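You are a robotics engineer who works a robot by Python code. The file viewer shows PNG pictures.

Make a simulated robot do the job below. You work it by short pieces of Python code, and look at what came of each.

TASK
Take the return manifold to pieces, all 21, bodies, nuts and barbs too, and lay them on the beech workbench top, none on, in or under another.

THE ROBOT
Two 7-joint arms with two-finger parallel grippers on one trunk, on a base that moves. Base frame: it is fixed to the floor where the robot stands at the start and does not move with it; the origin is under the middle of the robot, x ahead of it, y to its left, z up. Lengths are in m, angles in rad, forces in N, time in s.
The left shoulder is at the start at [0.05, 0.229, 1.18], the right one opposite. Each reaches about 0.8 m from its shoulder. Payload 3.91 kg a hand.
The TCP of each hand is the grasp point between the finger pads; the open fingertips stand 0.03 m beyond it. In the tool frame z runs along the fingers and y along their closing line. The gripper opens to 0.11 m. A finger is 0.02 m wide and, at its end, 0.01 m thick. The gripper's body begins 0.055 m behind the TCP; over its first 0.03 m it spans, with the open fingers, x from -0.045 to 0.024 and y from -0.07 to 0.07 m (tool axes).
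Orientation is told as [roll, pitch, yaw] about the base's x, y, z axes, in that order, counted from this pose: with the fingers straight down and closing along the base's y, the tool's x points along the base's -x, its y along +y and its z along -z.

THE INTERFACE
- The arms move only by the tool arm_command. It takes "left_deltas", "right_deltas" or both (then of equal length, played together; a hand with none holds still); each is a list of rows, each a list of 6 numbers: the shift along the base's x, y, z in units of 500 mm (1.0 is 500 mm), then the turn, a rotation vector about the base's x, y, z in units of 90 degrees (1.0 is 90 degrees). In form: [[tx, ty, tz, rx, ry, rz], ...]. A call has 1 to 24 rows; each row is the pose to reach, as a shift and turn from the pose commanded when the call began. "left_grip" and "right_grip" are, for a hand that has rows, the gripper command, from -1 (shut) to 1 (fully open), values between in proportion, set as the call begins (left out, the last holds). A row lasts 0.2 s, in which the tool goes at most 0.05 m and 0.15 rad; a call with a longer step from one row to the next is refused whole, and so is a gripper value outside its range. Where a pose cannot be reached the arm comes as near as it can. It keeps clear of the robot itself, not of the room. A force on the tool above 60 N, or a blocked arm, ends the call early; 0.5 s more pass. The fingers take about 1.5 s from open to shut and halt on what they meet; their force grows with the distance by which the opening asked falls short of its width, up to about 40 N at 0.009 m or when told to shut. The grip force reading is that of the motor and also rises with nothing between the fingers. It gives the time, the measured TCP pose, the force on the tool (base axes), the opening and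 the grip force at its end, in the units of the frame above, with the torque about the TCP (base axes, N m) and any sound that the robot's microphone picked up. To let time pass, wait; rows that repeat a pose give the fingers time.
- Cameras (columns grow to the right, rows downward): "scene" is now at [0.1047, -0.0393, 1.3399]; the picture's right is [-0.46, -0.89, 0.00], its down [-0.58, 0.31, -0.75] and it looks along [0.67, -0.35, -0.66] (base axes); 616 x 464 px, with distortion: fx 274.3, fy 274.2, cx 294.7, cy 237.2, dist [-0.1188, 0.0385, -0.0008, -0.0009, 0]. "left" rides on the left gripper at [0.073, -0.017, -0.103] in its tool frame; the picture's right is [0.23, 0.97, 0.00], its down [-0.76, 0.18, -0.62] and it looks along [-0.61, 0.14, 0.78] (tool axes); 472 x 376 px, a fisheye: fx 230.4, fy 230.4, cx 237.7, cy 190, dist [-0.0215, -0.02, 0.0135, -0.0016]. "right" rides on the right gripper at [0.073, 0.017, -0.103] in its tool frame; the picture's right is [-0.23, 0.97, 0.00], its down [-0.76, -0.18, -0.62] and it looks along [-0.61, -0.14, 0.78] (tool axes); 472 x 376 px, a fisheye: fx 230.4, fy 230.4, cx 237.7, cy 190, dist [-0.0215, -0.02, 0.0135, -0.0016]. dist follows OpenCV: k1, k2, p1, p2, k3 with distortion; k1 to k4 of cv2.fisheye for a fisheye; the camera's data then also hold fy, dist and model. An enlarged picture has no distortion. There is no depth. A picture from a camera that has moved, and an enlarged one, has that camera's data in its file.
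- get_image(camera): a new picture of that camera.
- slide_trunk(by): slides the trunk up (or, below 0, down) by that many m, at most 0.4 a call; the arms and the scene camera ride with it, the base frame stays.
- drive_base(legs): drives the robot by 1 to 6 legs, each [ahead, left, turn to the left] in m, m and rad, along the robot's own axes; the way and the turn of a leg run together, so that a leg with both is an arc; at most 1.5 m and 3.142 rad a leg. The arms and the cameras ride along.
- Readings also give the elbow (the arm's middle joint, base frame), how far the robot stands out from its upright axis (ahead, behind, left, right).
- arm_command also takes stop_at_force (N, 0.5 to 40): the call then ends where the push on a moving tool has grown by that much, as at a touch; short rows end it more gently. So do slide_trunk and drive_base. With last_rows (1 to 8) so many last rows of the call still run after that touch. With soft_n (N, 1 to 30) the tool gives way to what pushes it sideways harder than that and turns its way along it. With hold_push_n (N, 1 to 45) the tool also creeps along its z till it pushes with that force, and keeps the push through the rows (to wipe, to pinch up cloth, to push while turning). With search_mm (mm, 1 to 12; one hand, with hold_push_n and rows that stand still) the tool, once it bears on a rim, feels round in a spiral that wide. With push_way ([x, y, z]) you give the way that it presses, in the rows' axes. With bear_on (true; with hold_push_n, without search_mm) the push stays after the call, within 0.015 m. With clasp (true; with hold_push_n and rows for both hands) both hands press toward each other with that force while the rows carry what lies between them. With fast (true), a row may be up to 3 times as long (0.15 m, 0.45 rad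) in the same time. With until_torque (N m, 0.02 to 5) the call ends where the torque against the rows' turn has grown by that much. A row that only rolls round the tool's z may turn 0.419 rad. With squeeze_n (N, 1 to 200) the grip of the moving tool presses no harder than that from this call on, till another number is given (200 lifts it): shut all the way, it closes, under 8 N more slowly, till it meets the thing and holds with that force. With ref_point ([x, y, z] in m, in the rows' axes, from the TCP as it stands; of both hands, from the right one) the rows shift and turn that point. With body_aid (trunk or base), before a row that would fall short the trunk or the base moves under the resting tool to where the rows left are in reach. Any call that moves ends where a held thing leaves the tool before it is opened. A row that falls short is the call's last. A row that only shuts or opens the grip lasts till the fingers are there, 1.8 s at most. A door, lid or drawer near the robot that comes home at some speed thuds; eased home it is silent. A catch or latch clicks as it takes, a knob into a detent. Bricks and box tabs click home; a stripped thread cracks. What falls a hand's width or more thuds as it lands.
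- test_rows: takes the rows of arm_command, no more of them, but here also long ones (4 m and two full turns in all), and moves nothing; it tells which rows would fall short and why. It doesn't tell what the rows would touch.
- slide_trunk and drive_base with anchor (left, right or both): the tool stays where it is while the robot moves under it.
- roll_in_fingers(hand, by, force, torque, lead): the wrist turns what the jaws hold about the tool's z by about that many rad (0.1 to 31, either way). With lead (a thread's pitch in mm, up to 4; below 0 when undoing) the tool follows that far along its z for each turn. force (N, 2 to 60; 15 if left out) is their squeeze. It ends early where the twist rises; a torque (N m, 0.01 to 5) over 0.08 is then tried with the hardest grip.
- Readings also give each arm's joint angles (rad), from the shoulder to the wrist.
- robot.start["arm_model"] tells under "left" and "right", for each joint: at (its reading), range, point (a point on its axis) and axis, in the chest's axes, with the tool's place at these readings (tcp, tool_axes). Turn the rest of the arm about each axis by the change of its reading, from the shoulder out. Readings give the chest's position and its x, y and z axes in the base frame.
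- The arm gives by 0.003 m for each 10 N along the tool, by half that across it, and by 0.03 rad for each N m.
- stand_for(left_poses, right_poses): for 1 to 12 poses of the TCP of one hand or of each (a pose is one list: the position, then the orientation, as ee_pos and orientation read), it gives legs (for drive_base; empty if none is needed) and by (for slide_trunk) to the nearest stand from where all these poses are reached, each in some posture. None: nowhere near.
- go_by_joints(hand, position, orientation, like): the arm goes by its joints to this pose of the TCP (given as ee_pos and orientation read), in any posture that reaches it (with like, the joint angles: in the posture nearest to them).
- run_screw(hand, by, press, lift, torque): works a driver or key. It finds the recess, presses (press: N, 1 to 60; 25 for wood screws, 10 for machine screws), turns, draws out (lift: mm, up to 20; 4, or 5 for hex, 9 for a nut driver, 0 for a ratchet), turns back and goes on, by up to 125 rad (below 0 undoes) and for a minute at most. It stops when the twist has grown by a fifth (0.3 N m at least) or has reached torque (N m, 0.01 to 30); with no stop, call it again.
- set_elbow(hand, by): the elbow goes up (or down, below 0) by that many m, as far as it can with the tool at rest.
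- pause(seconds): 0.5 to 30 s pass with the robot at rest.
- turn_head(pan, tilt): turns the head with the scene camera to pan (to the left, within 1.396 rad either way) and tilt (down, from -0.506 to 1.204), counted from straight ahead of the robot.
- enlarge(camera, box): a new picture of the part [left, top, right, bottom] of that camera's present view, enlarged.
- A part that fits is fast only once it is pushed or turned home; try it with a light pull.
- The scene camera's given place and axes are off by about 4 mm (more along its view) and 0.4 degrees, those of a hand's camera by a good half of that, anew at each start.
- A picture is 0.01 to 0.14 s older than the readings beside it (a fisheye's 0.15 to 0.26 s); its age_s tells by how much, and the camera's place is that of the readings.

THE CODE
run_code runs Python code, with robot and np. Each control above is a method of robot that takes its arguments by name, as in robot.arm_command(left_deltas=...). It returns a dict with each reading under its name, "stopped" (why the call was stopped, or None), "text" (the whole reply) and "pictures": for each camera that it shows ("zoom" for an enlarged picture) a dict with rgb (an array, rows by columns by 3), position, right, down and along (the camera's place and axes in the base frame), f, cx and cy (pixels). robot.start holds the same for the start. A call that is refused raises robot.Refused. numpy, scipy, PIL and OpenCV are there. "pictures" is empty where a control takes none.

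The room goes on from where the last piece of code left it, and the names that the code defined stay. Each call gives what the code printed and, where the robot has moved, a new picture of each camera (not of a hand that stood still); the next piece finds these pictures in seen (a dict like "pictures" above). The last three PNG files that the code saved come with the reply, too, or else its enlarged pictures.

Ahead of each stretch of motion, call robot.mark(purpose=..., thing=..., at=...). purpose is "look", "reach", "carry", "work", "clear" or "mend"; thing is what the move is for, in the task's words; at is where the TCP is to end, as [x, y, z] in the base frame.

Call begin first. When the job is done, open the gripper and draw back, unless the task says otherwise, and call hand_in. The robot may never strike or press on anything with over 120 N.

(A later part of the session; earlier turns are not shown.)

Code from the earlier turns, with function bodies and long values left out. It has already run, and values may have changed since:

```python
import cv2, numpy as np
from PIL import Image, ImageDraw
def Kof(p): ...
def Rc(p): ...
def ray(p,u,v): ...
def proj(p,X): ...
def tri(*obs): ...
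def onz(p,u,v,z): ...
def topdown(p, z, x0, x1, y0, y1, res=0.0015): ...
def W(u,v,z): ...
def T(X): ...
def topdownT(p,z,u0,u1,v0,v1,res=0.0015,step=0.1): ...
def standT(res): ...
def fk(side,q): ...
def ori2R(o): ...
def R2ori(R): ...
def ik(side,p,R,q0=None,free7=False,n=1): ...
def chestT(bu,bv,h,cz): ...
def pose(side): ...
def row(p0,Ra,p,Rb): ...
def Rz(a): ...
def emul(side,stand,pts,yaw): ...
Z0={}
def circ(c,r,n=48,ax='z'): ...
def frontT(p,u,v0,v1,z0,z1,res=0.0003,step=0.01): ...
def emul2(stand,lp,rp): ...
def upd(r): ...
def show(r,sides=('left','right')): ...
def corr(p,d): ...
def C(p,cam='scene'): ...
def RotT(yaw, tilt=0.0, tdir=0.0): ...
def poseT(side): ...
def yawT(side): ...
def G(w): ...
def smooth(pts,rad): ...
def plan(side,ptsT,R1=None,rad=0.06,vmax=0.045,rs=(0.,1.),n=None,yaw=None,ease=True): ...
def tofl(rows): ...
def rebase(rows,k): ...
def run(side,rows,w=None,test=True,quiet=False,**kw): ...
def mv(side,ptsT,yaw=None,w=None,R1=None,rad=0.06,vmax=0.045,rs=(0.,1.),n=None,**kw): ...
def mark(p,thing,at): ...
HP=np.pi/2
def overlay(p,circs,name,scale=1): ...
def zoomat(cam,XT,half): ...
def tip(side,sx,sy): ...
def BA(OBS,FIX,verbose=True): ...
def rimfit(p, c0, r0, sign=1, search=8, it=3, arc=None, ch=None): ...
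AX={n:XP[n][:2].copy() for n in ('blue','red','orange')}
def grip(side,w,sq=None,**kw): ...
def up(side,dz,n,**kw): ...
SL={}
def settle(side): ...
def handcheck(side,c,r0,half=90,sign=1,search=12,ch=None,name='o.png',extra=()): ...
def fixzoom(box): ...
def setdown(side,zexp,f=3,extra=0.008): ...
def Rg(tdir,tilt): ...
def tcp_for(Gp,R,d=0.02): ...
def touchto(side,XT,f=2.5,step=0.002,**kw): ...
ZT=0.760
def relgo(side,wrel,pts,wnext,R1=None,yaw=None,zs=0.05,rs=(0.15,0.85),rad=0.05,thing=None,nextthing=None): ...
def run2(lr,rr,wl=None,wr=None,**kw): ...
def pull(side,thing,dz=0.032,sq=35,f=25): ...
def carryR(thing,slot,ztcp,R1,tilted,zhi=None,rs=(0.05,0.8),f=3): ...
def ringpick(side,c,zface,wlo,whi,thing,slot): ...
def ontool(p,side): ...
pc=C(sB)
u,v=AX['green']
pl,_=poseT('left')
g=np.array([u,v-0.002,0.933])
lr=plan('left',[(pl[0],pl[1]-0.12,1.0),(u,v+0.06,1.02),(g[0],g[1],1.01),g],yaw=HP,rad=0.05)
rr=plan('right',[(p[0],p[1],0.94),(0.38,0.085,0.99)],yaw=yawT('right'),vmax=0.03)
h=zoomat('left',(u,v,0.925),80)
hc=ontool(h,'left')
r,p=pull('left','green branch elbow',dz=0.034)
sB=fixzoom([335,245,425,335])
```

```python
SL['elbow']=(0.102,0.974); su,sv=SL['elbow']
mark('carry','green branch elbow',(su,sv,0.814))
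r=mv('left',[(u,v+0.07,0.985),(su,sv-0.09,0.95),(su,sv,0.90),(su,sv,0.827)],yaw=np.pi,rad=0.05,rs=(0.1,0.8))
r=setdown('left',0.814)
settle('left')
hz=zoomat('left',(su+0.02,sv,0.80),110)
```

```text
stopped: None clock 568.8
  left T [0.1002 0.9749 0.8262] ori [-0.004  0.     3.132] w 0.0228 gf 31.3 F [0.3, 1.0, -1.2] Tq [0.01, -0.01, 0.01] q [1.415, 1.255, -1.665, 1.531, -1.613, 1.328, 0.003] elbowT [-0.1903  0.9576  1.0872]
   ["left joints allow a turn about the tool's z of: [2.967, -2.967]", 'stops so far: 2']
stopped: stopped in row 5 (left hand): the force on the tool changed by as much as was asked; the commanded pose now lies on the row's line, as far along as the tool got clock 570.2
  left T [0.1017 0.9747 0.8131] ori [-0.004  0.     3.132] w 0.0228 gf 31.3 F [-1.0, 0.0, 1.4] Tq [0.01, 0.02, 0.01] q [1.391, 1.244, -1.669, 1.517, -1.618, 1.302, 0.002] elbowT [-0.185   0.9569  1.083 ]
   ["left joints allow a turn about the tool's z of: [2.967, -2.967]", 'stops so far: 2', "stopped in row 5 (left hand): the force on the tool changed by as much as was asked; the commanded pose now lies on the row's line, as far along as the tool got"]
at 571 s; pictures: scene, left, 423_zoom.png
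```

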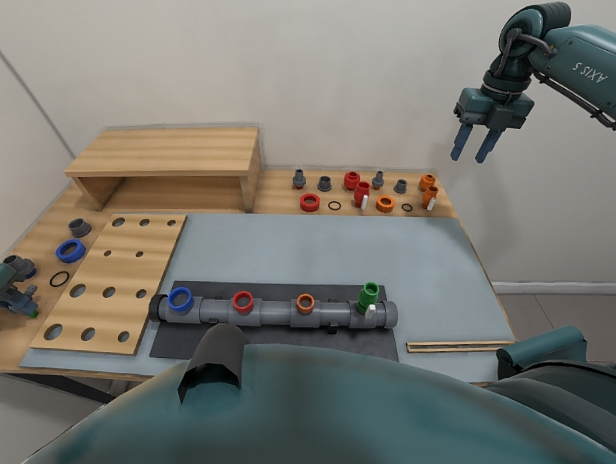

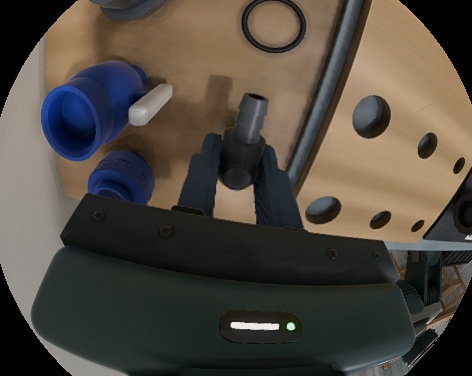

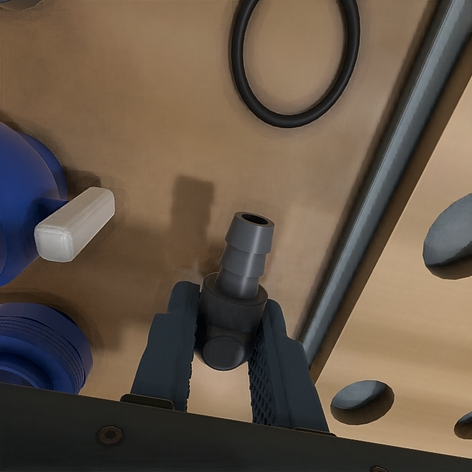

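```python
mark('clear','green branch elbow',(su,sv,0.88))
r=grip('left',0.034)
r=upd(robot.pause(seconds=1.0)); print([l for l in r['text'].split('\n') if 'heard' in l])
hz=zoomat('left',(su+0.02,sv,0.80),110); Image.fromarray(hz['rgb']).save('o2.png')
e=robot.enlarge(camera='left',box=[432,180,472,250])['pictures']['zoom']
Image.fromarray(cv2.resize((255*(e['rgb']/255.)**0.5).astype(np.uint8),None,fx=1.5,fy=1.5,interpolation=cv2.INTER_CUBIC)).save('o.png')
```

```text
stopped: None clock 571.3
  left T [0.1036 0.9729 0.814 ] ori [ 0.    -0.001  3.141] w 0.0341 gf 0.0 F [-0.4, -0.2, 0.3] Tq [0.0, -0.02, 0.01] q [1.391, 1.241, -1.667, 1.517, -1.618, 1.302, 0.012] elbowT [-0.1863  0.956   1.088 ]
   ["left joints allow a turn about the tool's z of: [2.967, -2.967]", 'stops so far: 2']
[]
at 572 s; pictures: scene, left, o2.png, o.png
```

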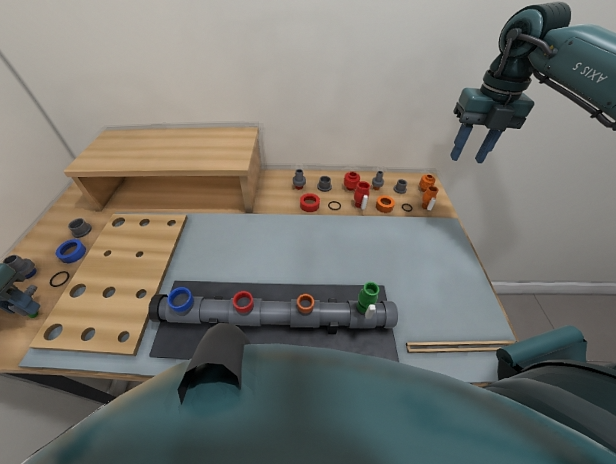

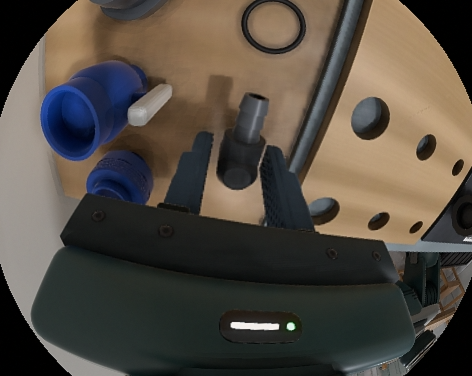

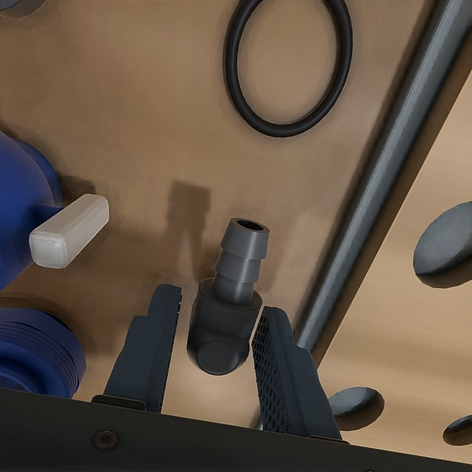

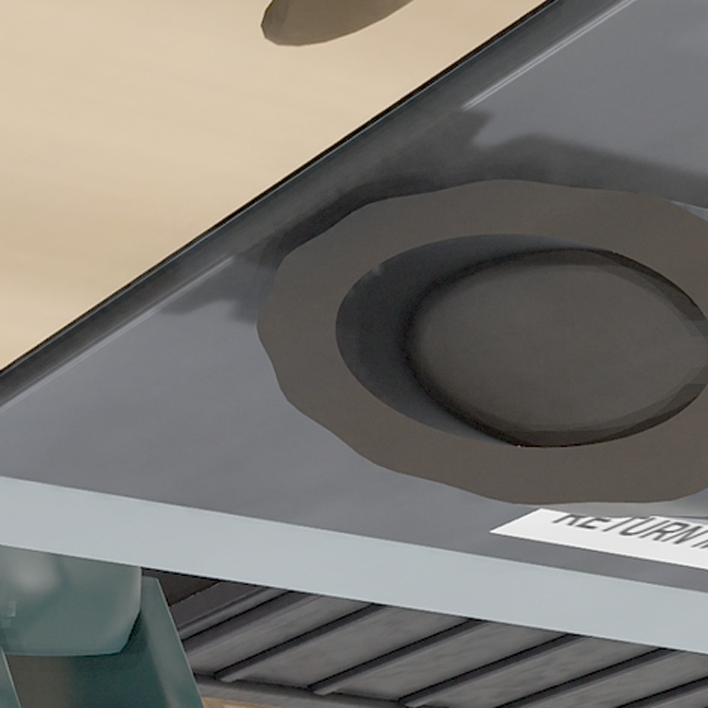

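```python
sB=fixzoom([335,255,415,335]); pc=C(sB)
print(rimfit(pc,(0.1116,0.3153,0.898),0.0093,search=5,sign=0))
Image.fromarray(topdownT(pc,0.889,0.06,0.15,0.27,0.36,res=0.00014,step=0.01)).save('o.png')
u,v=AX['green']; p,_=poseT('left'); T20=np.radians(20)
for td in (-0.2,-0.4,-0.6):
    Rt=Rg(td,T20); g=tcp_for((u,v,0.896),Rt)
    rows=plan('left',[(p[0],p[1],0.93),(g[0],0.45,0.995),(g[0],g[1],0.99),g],R1=Rt,rs=(0.15,0.85),rad=0.05)
    sub=[rows[i] for i in np.linspace(0,len(rows)-1,min(24,len(rows))).round().astype(int)]
    print(td,len(rows),robot.test_rows(left_deltas=tofl(sub))['text'])
```

```text
(array([0.1108, 0.3156, 0.898 ]), np.float64(0.00958), 0.063)
-0.2 20 every row is in reach
-0.4 20 every row is in reach
-0.6 20 every row is in reach
at 572 s; pictures: scene, o.png
```

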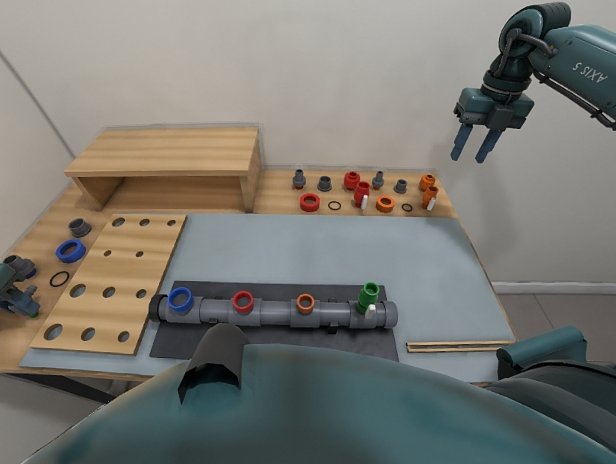

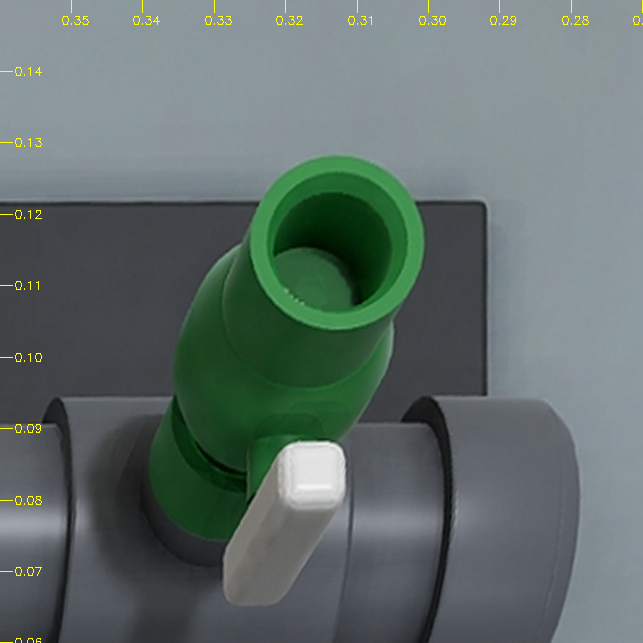

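```python
Rt=Rg(-0.3,T20); g=tcp_for((u,v,0.896),Rt)
rows=plan('left',[(p[0],p[1],0.93),(g[0],0.45,0.995),(g[0],g[1],0.99),g],R1=Rt,rs=(0.15,0.85),rad=0.05)
mark('reach','green valve',g)
r=run('left',rows,w=0.04)
assert not r['stopped'] and np.linalg.norm(poseT('left')[0]-g)<0.005
r,p=pull('left','green valve',dz=0.034)
sB=fixzoom([335,245,425,335])
```

```text
stopped: None clock 576.7
  left T [0.1057 0.3185 0.9154] ori [-0.003  0.349  2.841] w 0.0398 gf 0.1 F [-0.5, 0.6, -0.2] Tq [0.01, -0.04, -0.01] q [1.67, -0.26, -1.672, 1.806, -1.859, 1.41, 1.541] elbowT [0.0858 0.6314 1.1364]
   ["left joints allow a turn about the tool's z of: [4.538, -1.745]", 'stops so far: 2']
stopped: None clock 577.8
  left T [0.1038 0.3167 0.9141] ori [0.002 0.349 2.838] w 0.0227 gf 31.6 F [-3.4, -2.6, 0.2] Tq [-0.17, 0.08, 0.09] q [1.667, -0.262, -1.67, 1.806, -1.861, 1.405, 1.539] elbowT [0.0855 0.6299 1.1359]
   ["left joints allow a turn about the tool's z of: [4.538, -1.745]", 'stops so far: 2']
stopped: None clock 579.8
  left T [0.1038 0.3183 0.9496] ori [-0.002  0.352  2.836] w 0.0227 gf 31.3 F [0.8, 0.8, -0.6] Tq [0.02, -0.01, 0.0] q [1.721, -0.251, -1.588, 1.81, -1.796, 1.459, 1.515] elbowT [0.0836 0.6332 1.1482]
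   ["left joints allow a turn about the tool's z of: [4.538, -1.745]", 'heard: pop', 'stops so far: 2']
at 580 s; pictures: scene, left, 440_zoom.png
```

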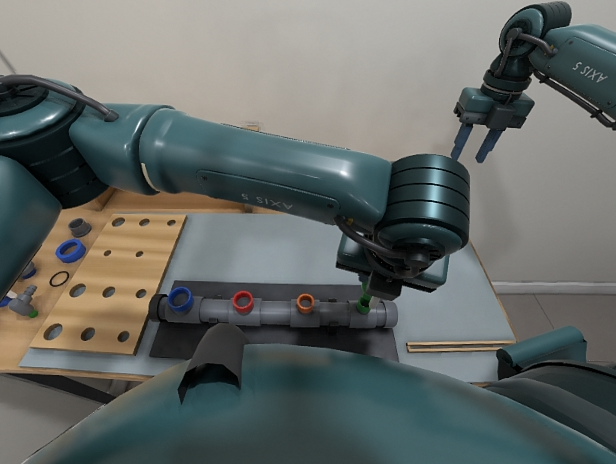

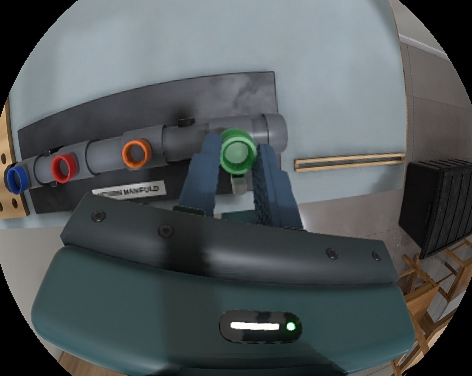

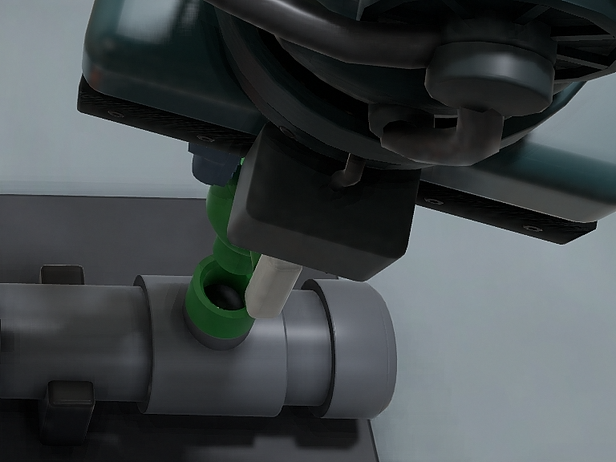

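```python
SL['green valve']=(0.275,1.068); su,sv=SL['green valve']
Rp=Rg(0.62,T20); gp=tcp_for((su,sv,0),Rp); gp[2]=ZT+0.0005+p[2]-0.8348
mark('carry','green valve',gp)
r=mv('left',[(0.115,0.39,0.975),(gp[0]-0.025,gp[1]-0.09,0.975),(gp[0],gp[1],0.93),gp+[0,0,0.013]],R1=Rp,rad=0.05,rs=(0.1,0.8))
r=setdown('left',gp[2])
settle('left')
hz=zoomat('left',(su,sv,0.80),110)
```

```text
stopped: None clock 584.3
  left T [0.2689 1.0632 0.8546] ori [-0.003  0.351 -2.52 ] w 0.0227 gf 31.2 F [0.3, 0.6, -0.2] Tq [0.03, 0.0, 0.01] q [1.429, 0.794, -1.574, 0.735, -1.674, 1.093, 0.326] elbowT [-0.055   0.9091  1.0738]
   ["left joints allow a turn about the tool's z of: [3.316, -2.618]", 'stops so far: 2']
stopped: stopped in row 5 (left hand): the force on the tool changed by as much as was asked; the commanded pose now lies on the row's line, as far along as the tool got clock 585.8
  left T [0.2705 1.0634 0.8397] ori [-0.001  0.351 -2.52 ] w 0.0227 gf 31.8 F [0.0, 0.2, 0.9] Tq [0.01, 0.0, 0.02] q [1.401, 0.78, -1.571, 0.709, -1.67, 1.066, 0.314] elbowT [-0.0542  0.9082  1.0686]
   ["left joints allow a turn about the tool's z of: [3.316, -2.618]", 'stops so far: 2', "stopped in row 5 (left hand): the force on the tool changed by as much as was asked; the commanded pose now lies on the row's line, as far along as the tool got"]
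at 586 s; pictures: scene, left, 447_zoom.png
```

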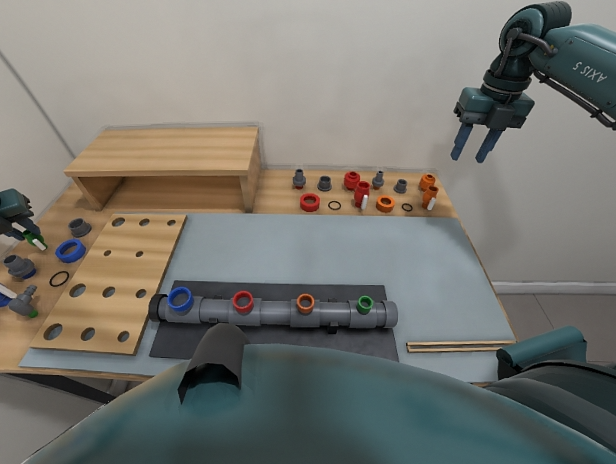

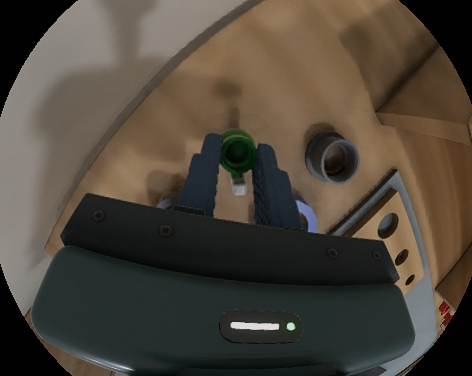

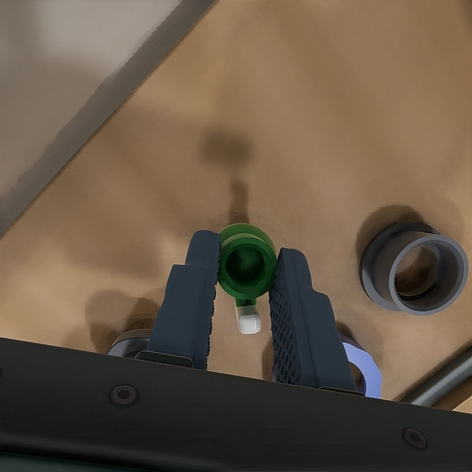

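```python
e1=fixzoom([140,272,270,345]); e2=fixzoom([280,275,410,348])
for i,e in enumerate((e1,e2)): Image.fromarray(cv2.resize((255*(e['rgb']/255.)**0.6).astype(np.uint8),None,fx=2,fy=2,interpolation=cv2.INTER_CUBIC)).save('o%d.png'%i)
pc=C(e2); print(rimfit(pc,(0.1113,0.4147,0.851),0.0113,search=4,sign=0),rimfit(C(e1),(0.111,0.628,0.851),0.0176,search=4,sign=0))
cs=[((0.1113,vv,0.805),0.023,'v') for vv in (0.445,0.485,0.34,0.38)]
overlay(pc,cs,'o2.png',2)
```

```text
(array([0.112 , 0.4145, 0.851 ]), np.float64(0.01161), 0.076) (array([0.1115, 0.6284, 0.851 ]), np.float64(0.01752), 0.119)
at 586 s; pictures: o0.png, o1.png, o2.png
```

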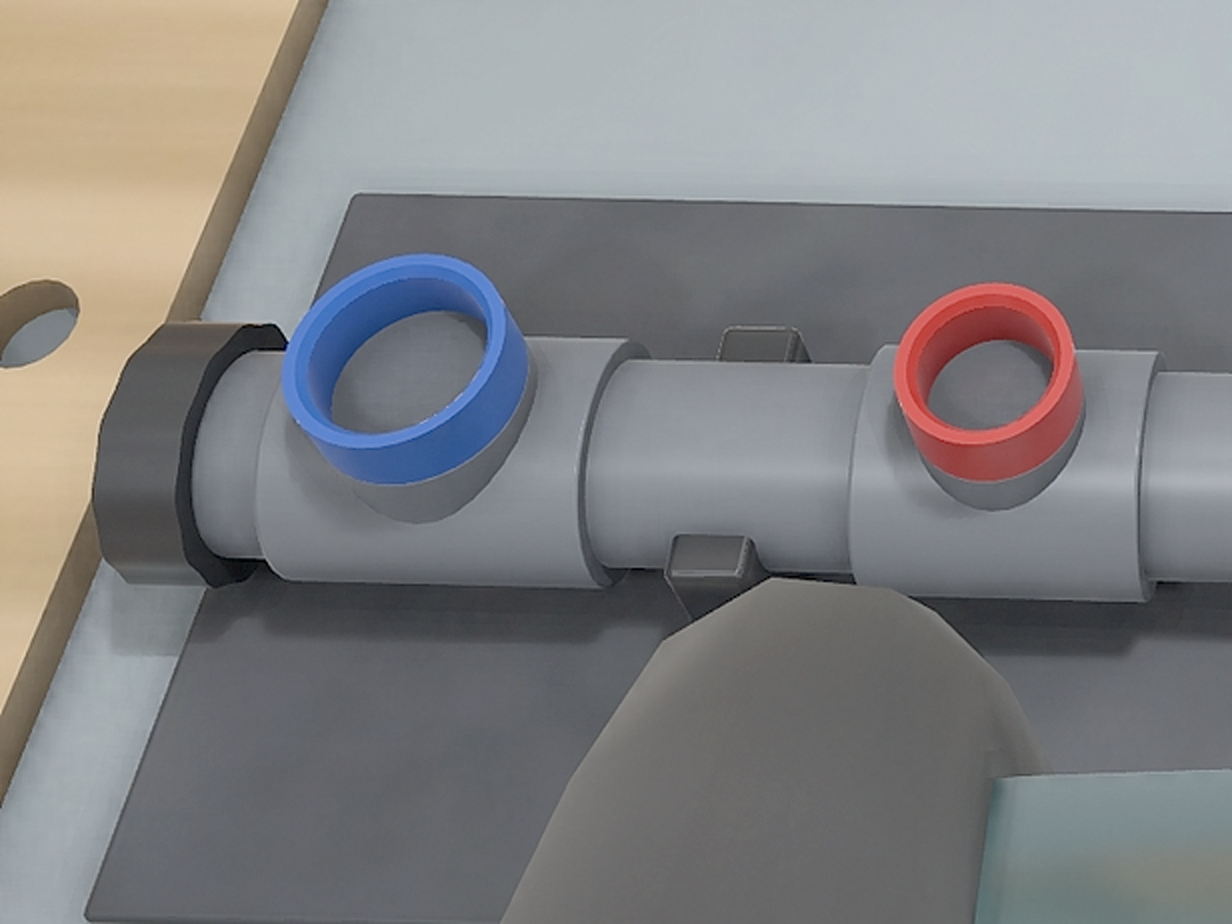

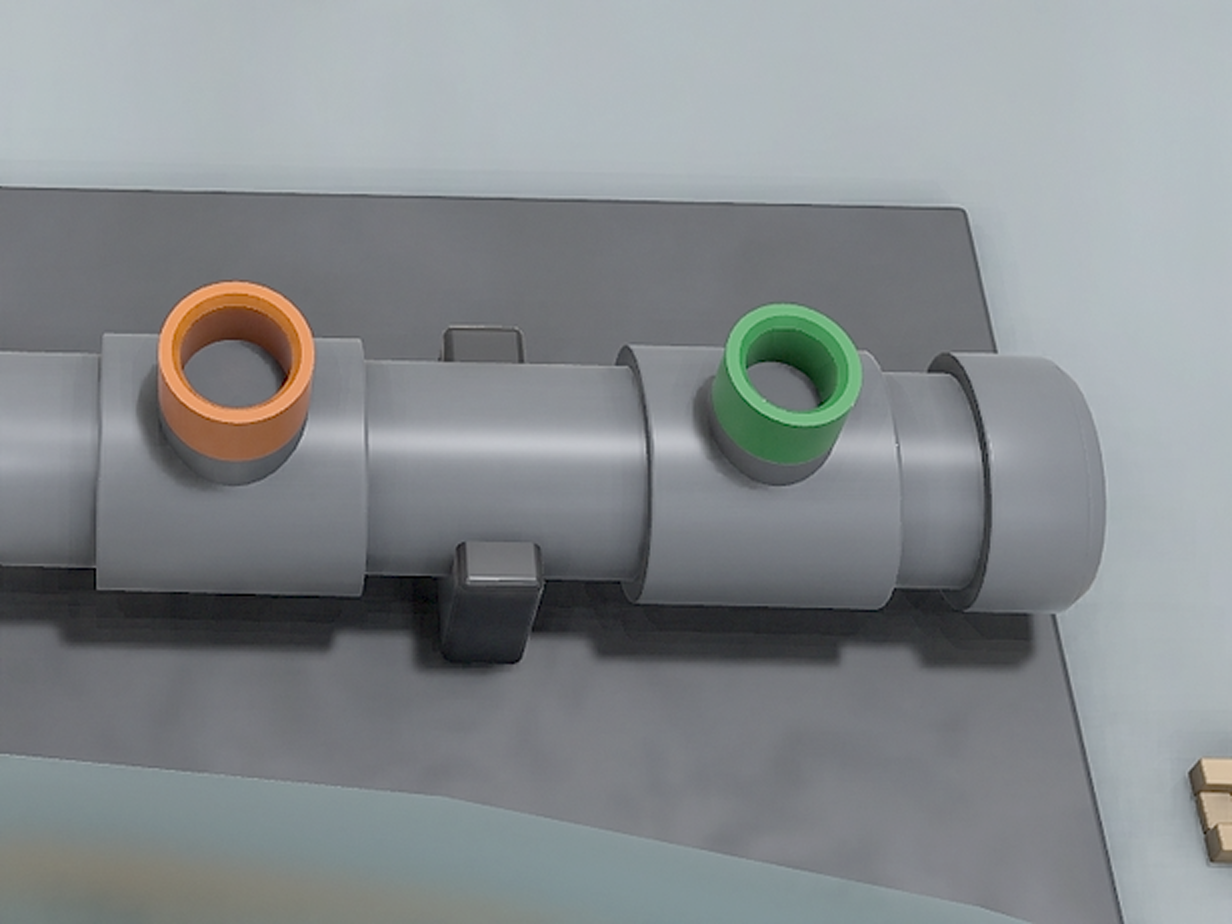

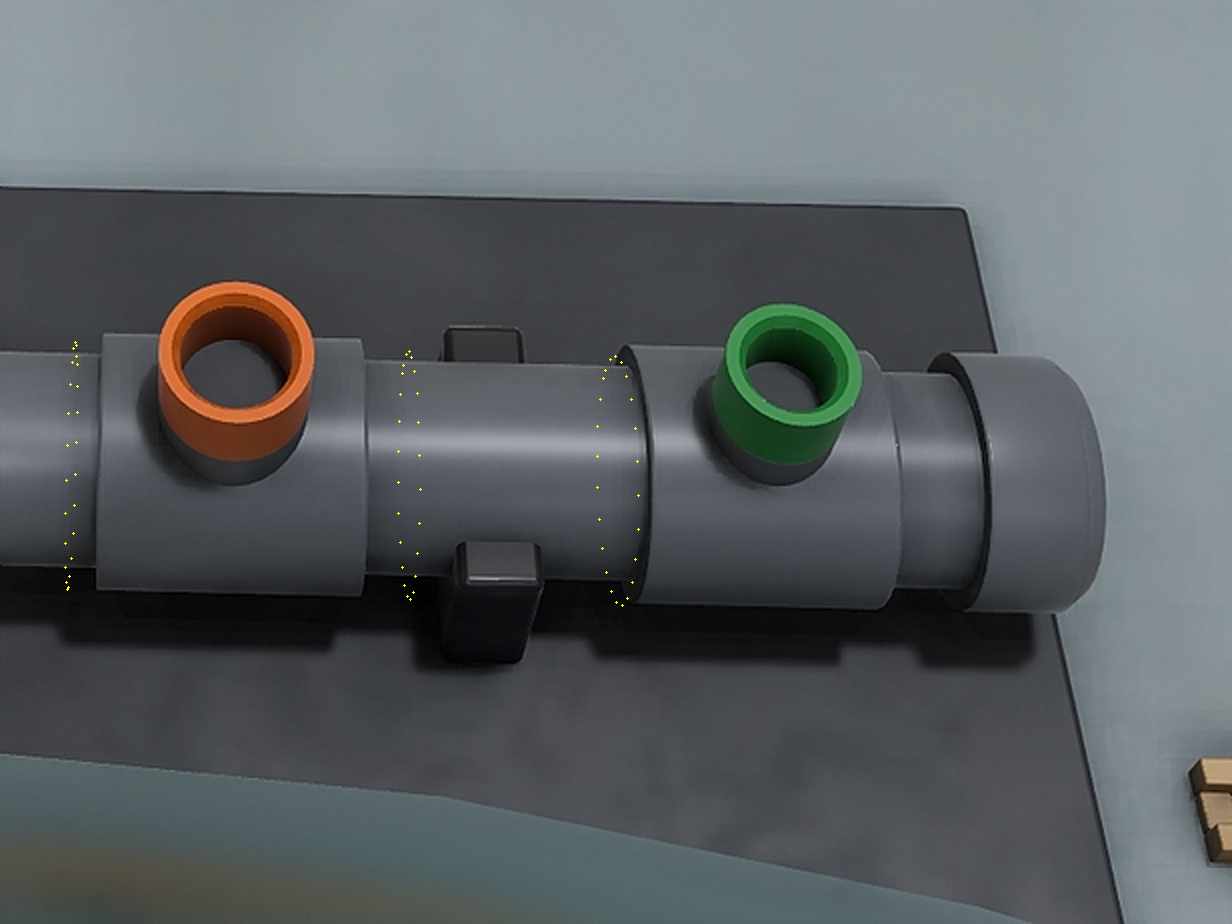

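```python
p,_=poseT('left')
mark('clear','green valve',(0.13,0.97,1.02))
r=grip('left',0.04)
r=mv('left',[(p[0],p[1],0.95),(0.13,0.97,1.02)],R1=Rg(0.45,np.radians(15)),rad=0.05,vmax=0.035,rs=(0.3,1.0))
r=upd(robot.pause(seconds=2.0)); print([l for l in r['text'].split('\n') if 'heard' in l])
a=robot.enlarge(camera='scene',box=[0,195,150,345])['pictures']['zoom']
b=robot.enlarge(camera='scene',box=[280,150,455,230])['pictures']['zoom']
c=robot.get_image(camera='left')['pictures']['left']
Image.fromarray(a['rgb']).save('a.png'); Image.fromarray(cv2.resize(b['rgb'],None,fx=1.6,fy=1.6,interpolation=cv2.INTER_CUBIC)).save('b.png'); Image.fromarray(cv2.resize(c['rgb'],None,fx=2,fy=2,interpolation=cv2.INTER_CUBIC)).save('c.png')
```

```text
stopped: None clock 586.9
  left T [0.2705 1.0635 0.8397] ori [-0.003  0.351 -2.52 ] w 0.0404 gf 0.0 F [-1.0, -0.2, 0.1] Tq [-0.02, -0.01, 0.03] q [1.401, 0.78, -1.571, 0.709, -1.67, 1.066, 0.316] elbowT [-0.0548  0.9058  1.0673]
   ["left joints allow a turn about the tool's z of: [3.316, -2.618]", 'stops so far: 2']
stopped: None clock 589.3
  left T [0.1302 0.9699 1.0204] ori [-0.001  0.261 -2.69 ] w 0.0404 gf 0.0 F [-0.3, 0.6, 0.5] Tq [-0.02, 0.0, 0.01] q [1.738, 1.3, -1.473, 1.665, -1.637, 1.599, 0.536] elbowT [-0.2036  0.9565  1.1254]
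   ["left joints allow a turn about the tool's z of: [3.491, -2.443]", 'stops so far: 2']
[]
at 591 s; pictures: scene, left, a.png, b.png, c.png
```

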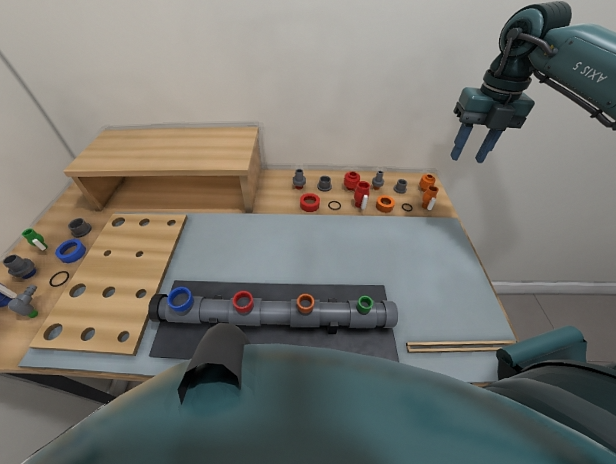

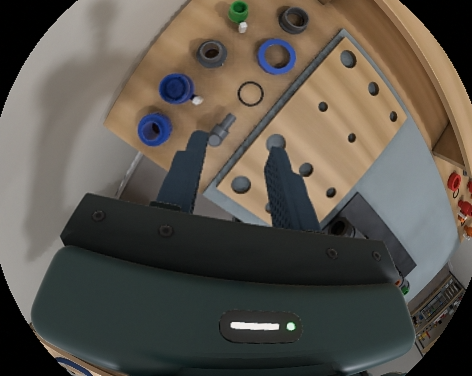

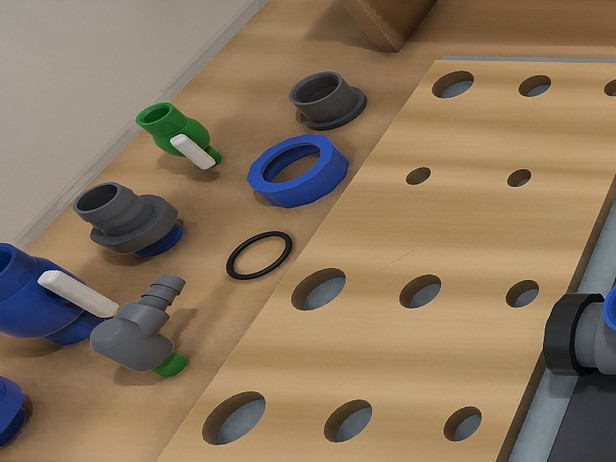

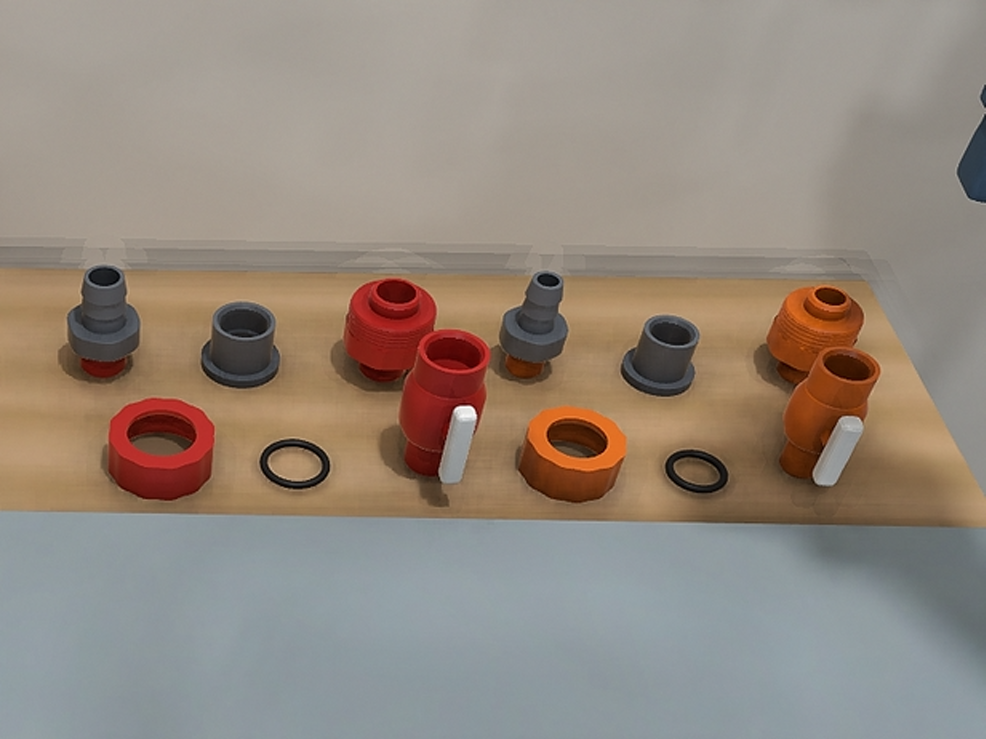

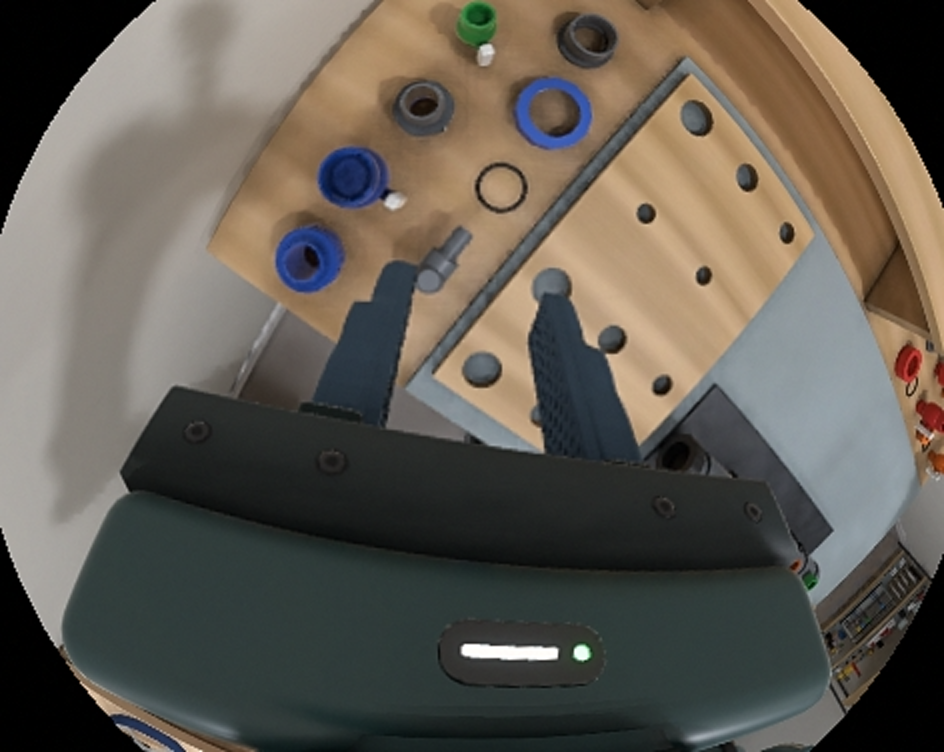

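```python
mark('clear','return manifold pieces',poseT('left')[0])
r=upd(robot.arm_command(left_deltas=[[0.]*6],right_deltas=[[0.]*6],left_grip=1.0,right_grip=1.0)); show(r)
e=robot.enlarge(camera='left',box=[318,200,378,250])['pictures']['zoom']
Image.fromarray(cv2.resize((255*(e['rgb']/255.)**0.5).astype(np.uint8),None,fx=1.6,fy=1.6,interpolation=cv2.INTER_CUBIC)).save('a.png')
Image.fromarray(topdownT(C(robot.get_image(camera='scene')['pictures']['scene']),0.765,-0.05,0.68,-0.05,1.2,res=0.0012,step=0.1)).save('td.png')
```

```text
stopped: None clock 592.7
  left T [0.1303 0.9702 1.02  ] ori [-0.001  0.259 -2.69 ] w 0.1097 gf 0.0 F [-0.3, -0.7, 0.4] Tq [-0.01, 0.02, -0.02] q [1.737, 1.3, -1.473, 1.662, -1.637, 1.6, 0.534] elbowT [-0.2036  0.9565  1.1254]
  right T [0.3808 0.0852 0.9891] ori [-0.001 -0.001  3.038] w 0.1095 gf 0.1 F [-0.1, -0.1, 0.1] Tq [-0.01, -0.02, -0.01] q [1.62, 1.175, -1.403, 1.353, -1.599, 1.782, 0.552] elbowT [ 0.1066 -0.0226  1.1178]
   ["left joints allow a turn about the tool's z of: [3.491, -2.443]", "right joints allow a turn about the tool's z of: [2.443, -3.491]", 'stops so far: 2']
at 593 s; pictures: scene, right, left, a.png, td.png
```

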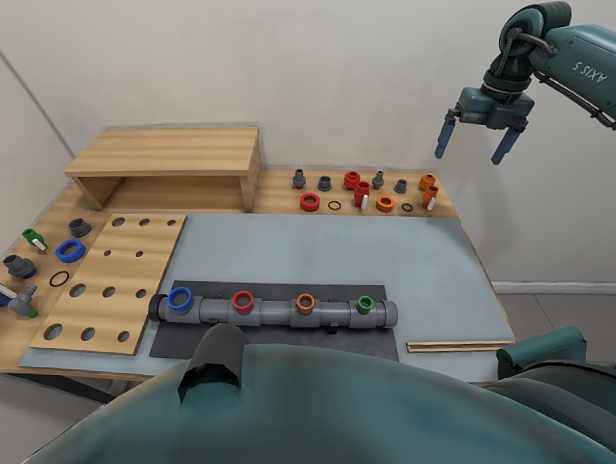

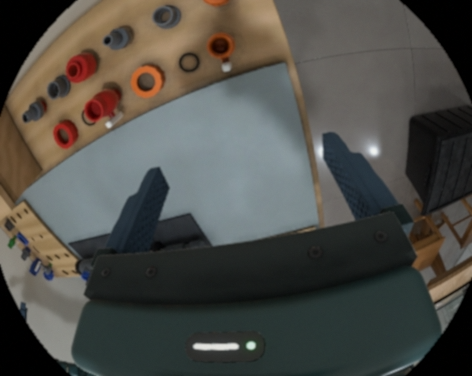

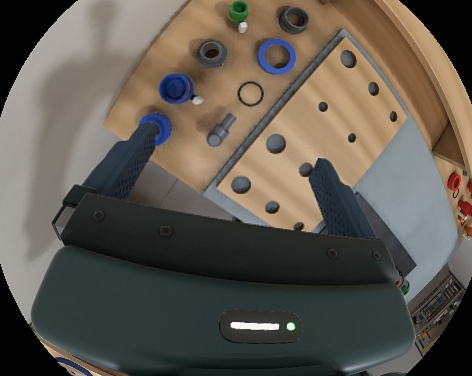

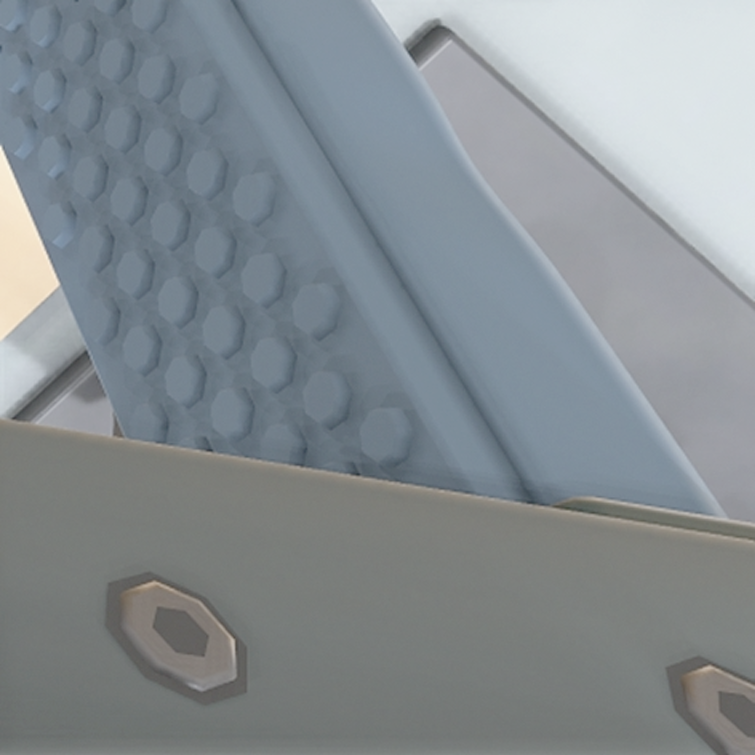

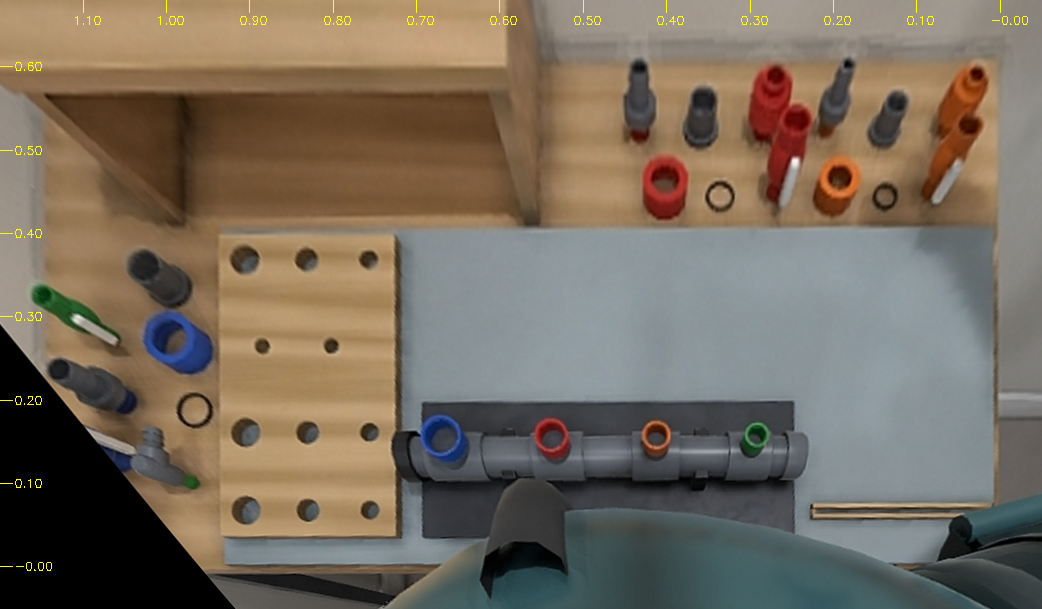

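Request:
hand_in()

```text
Handed in.
```

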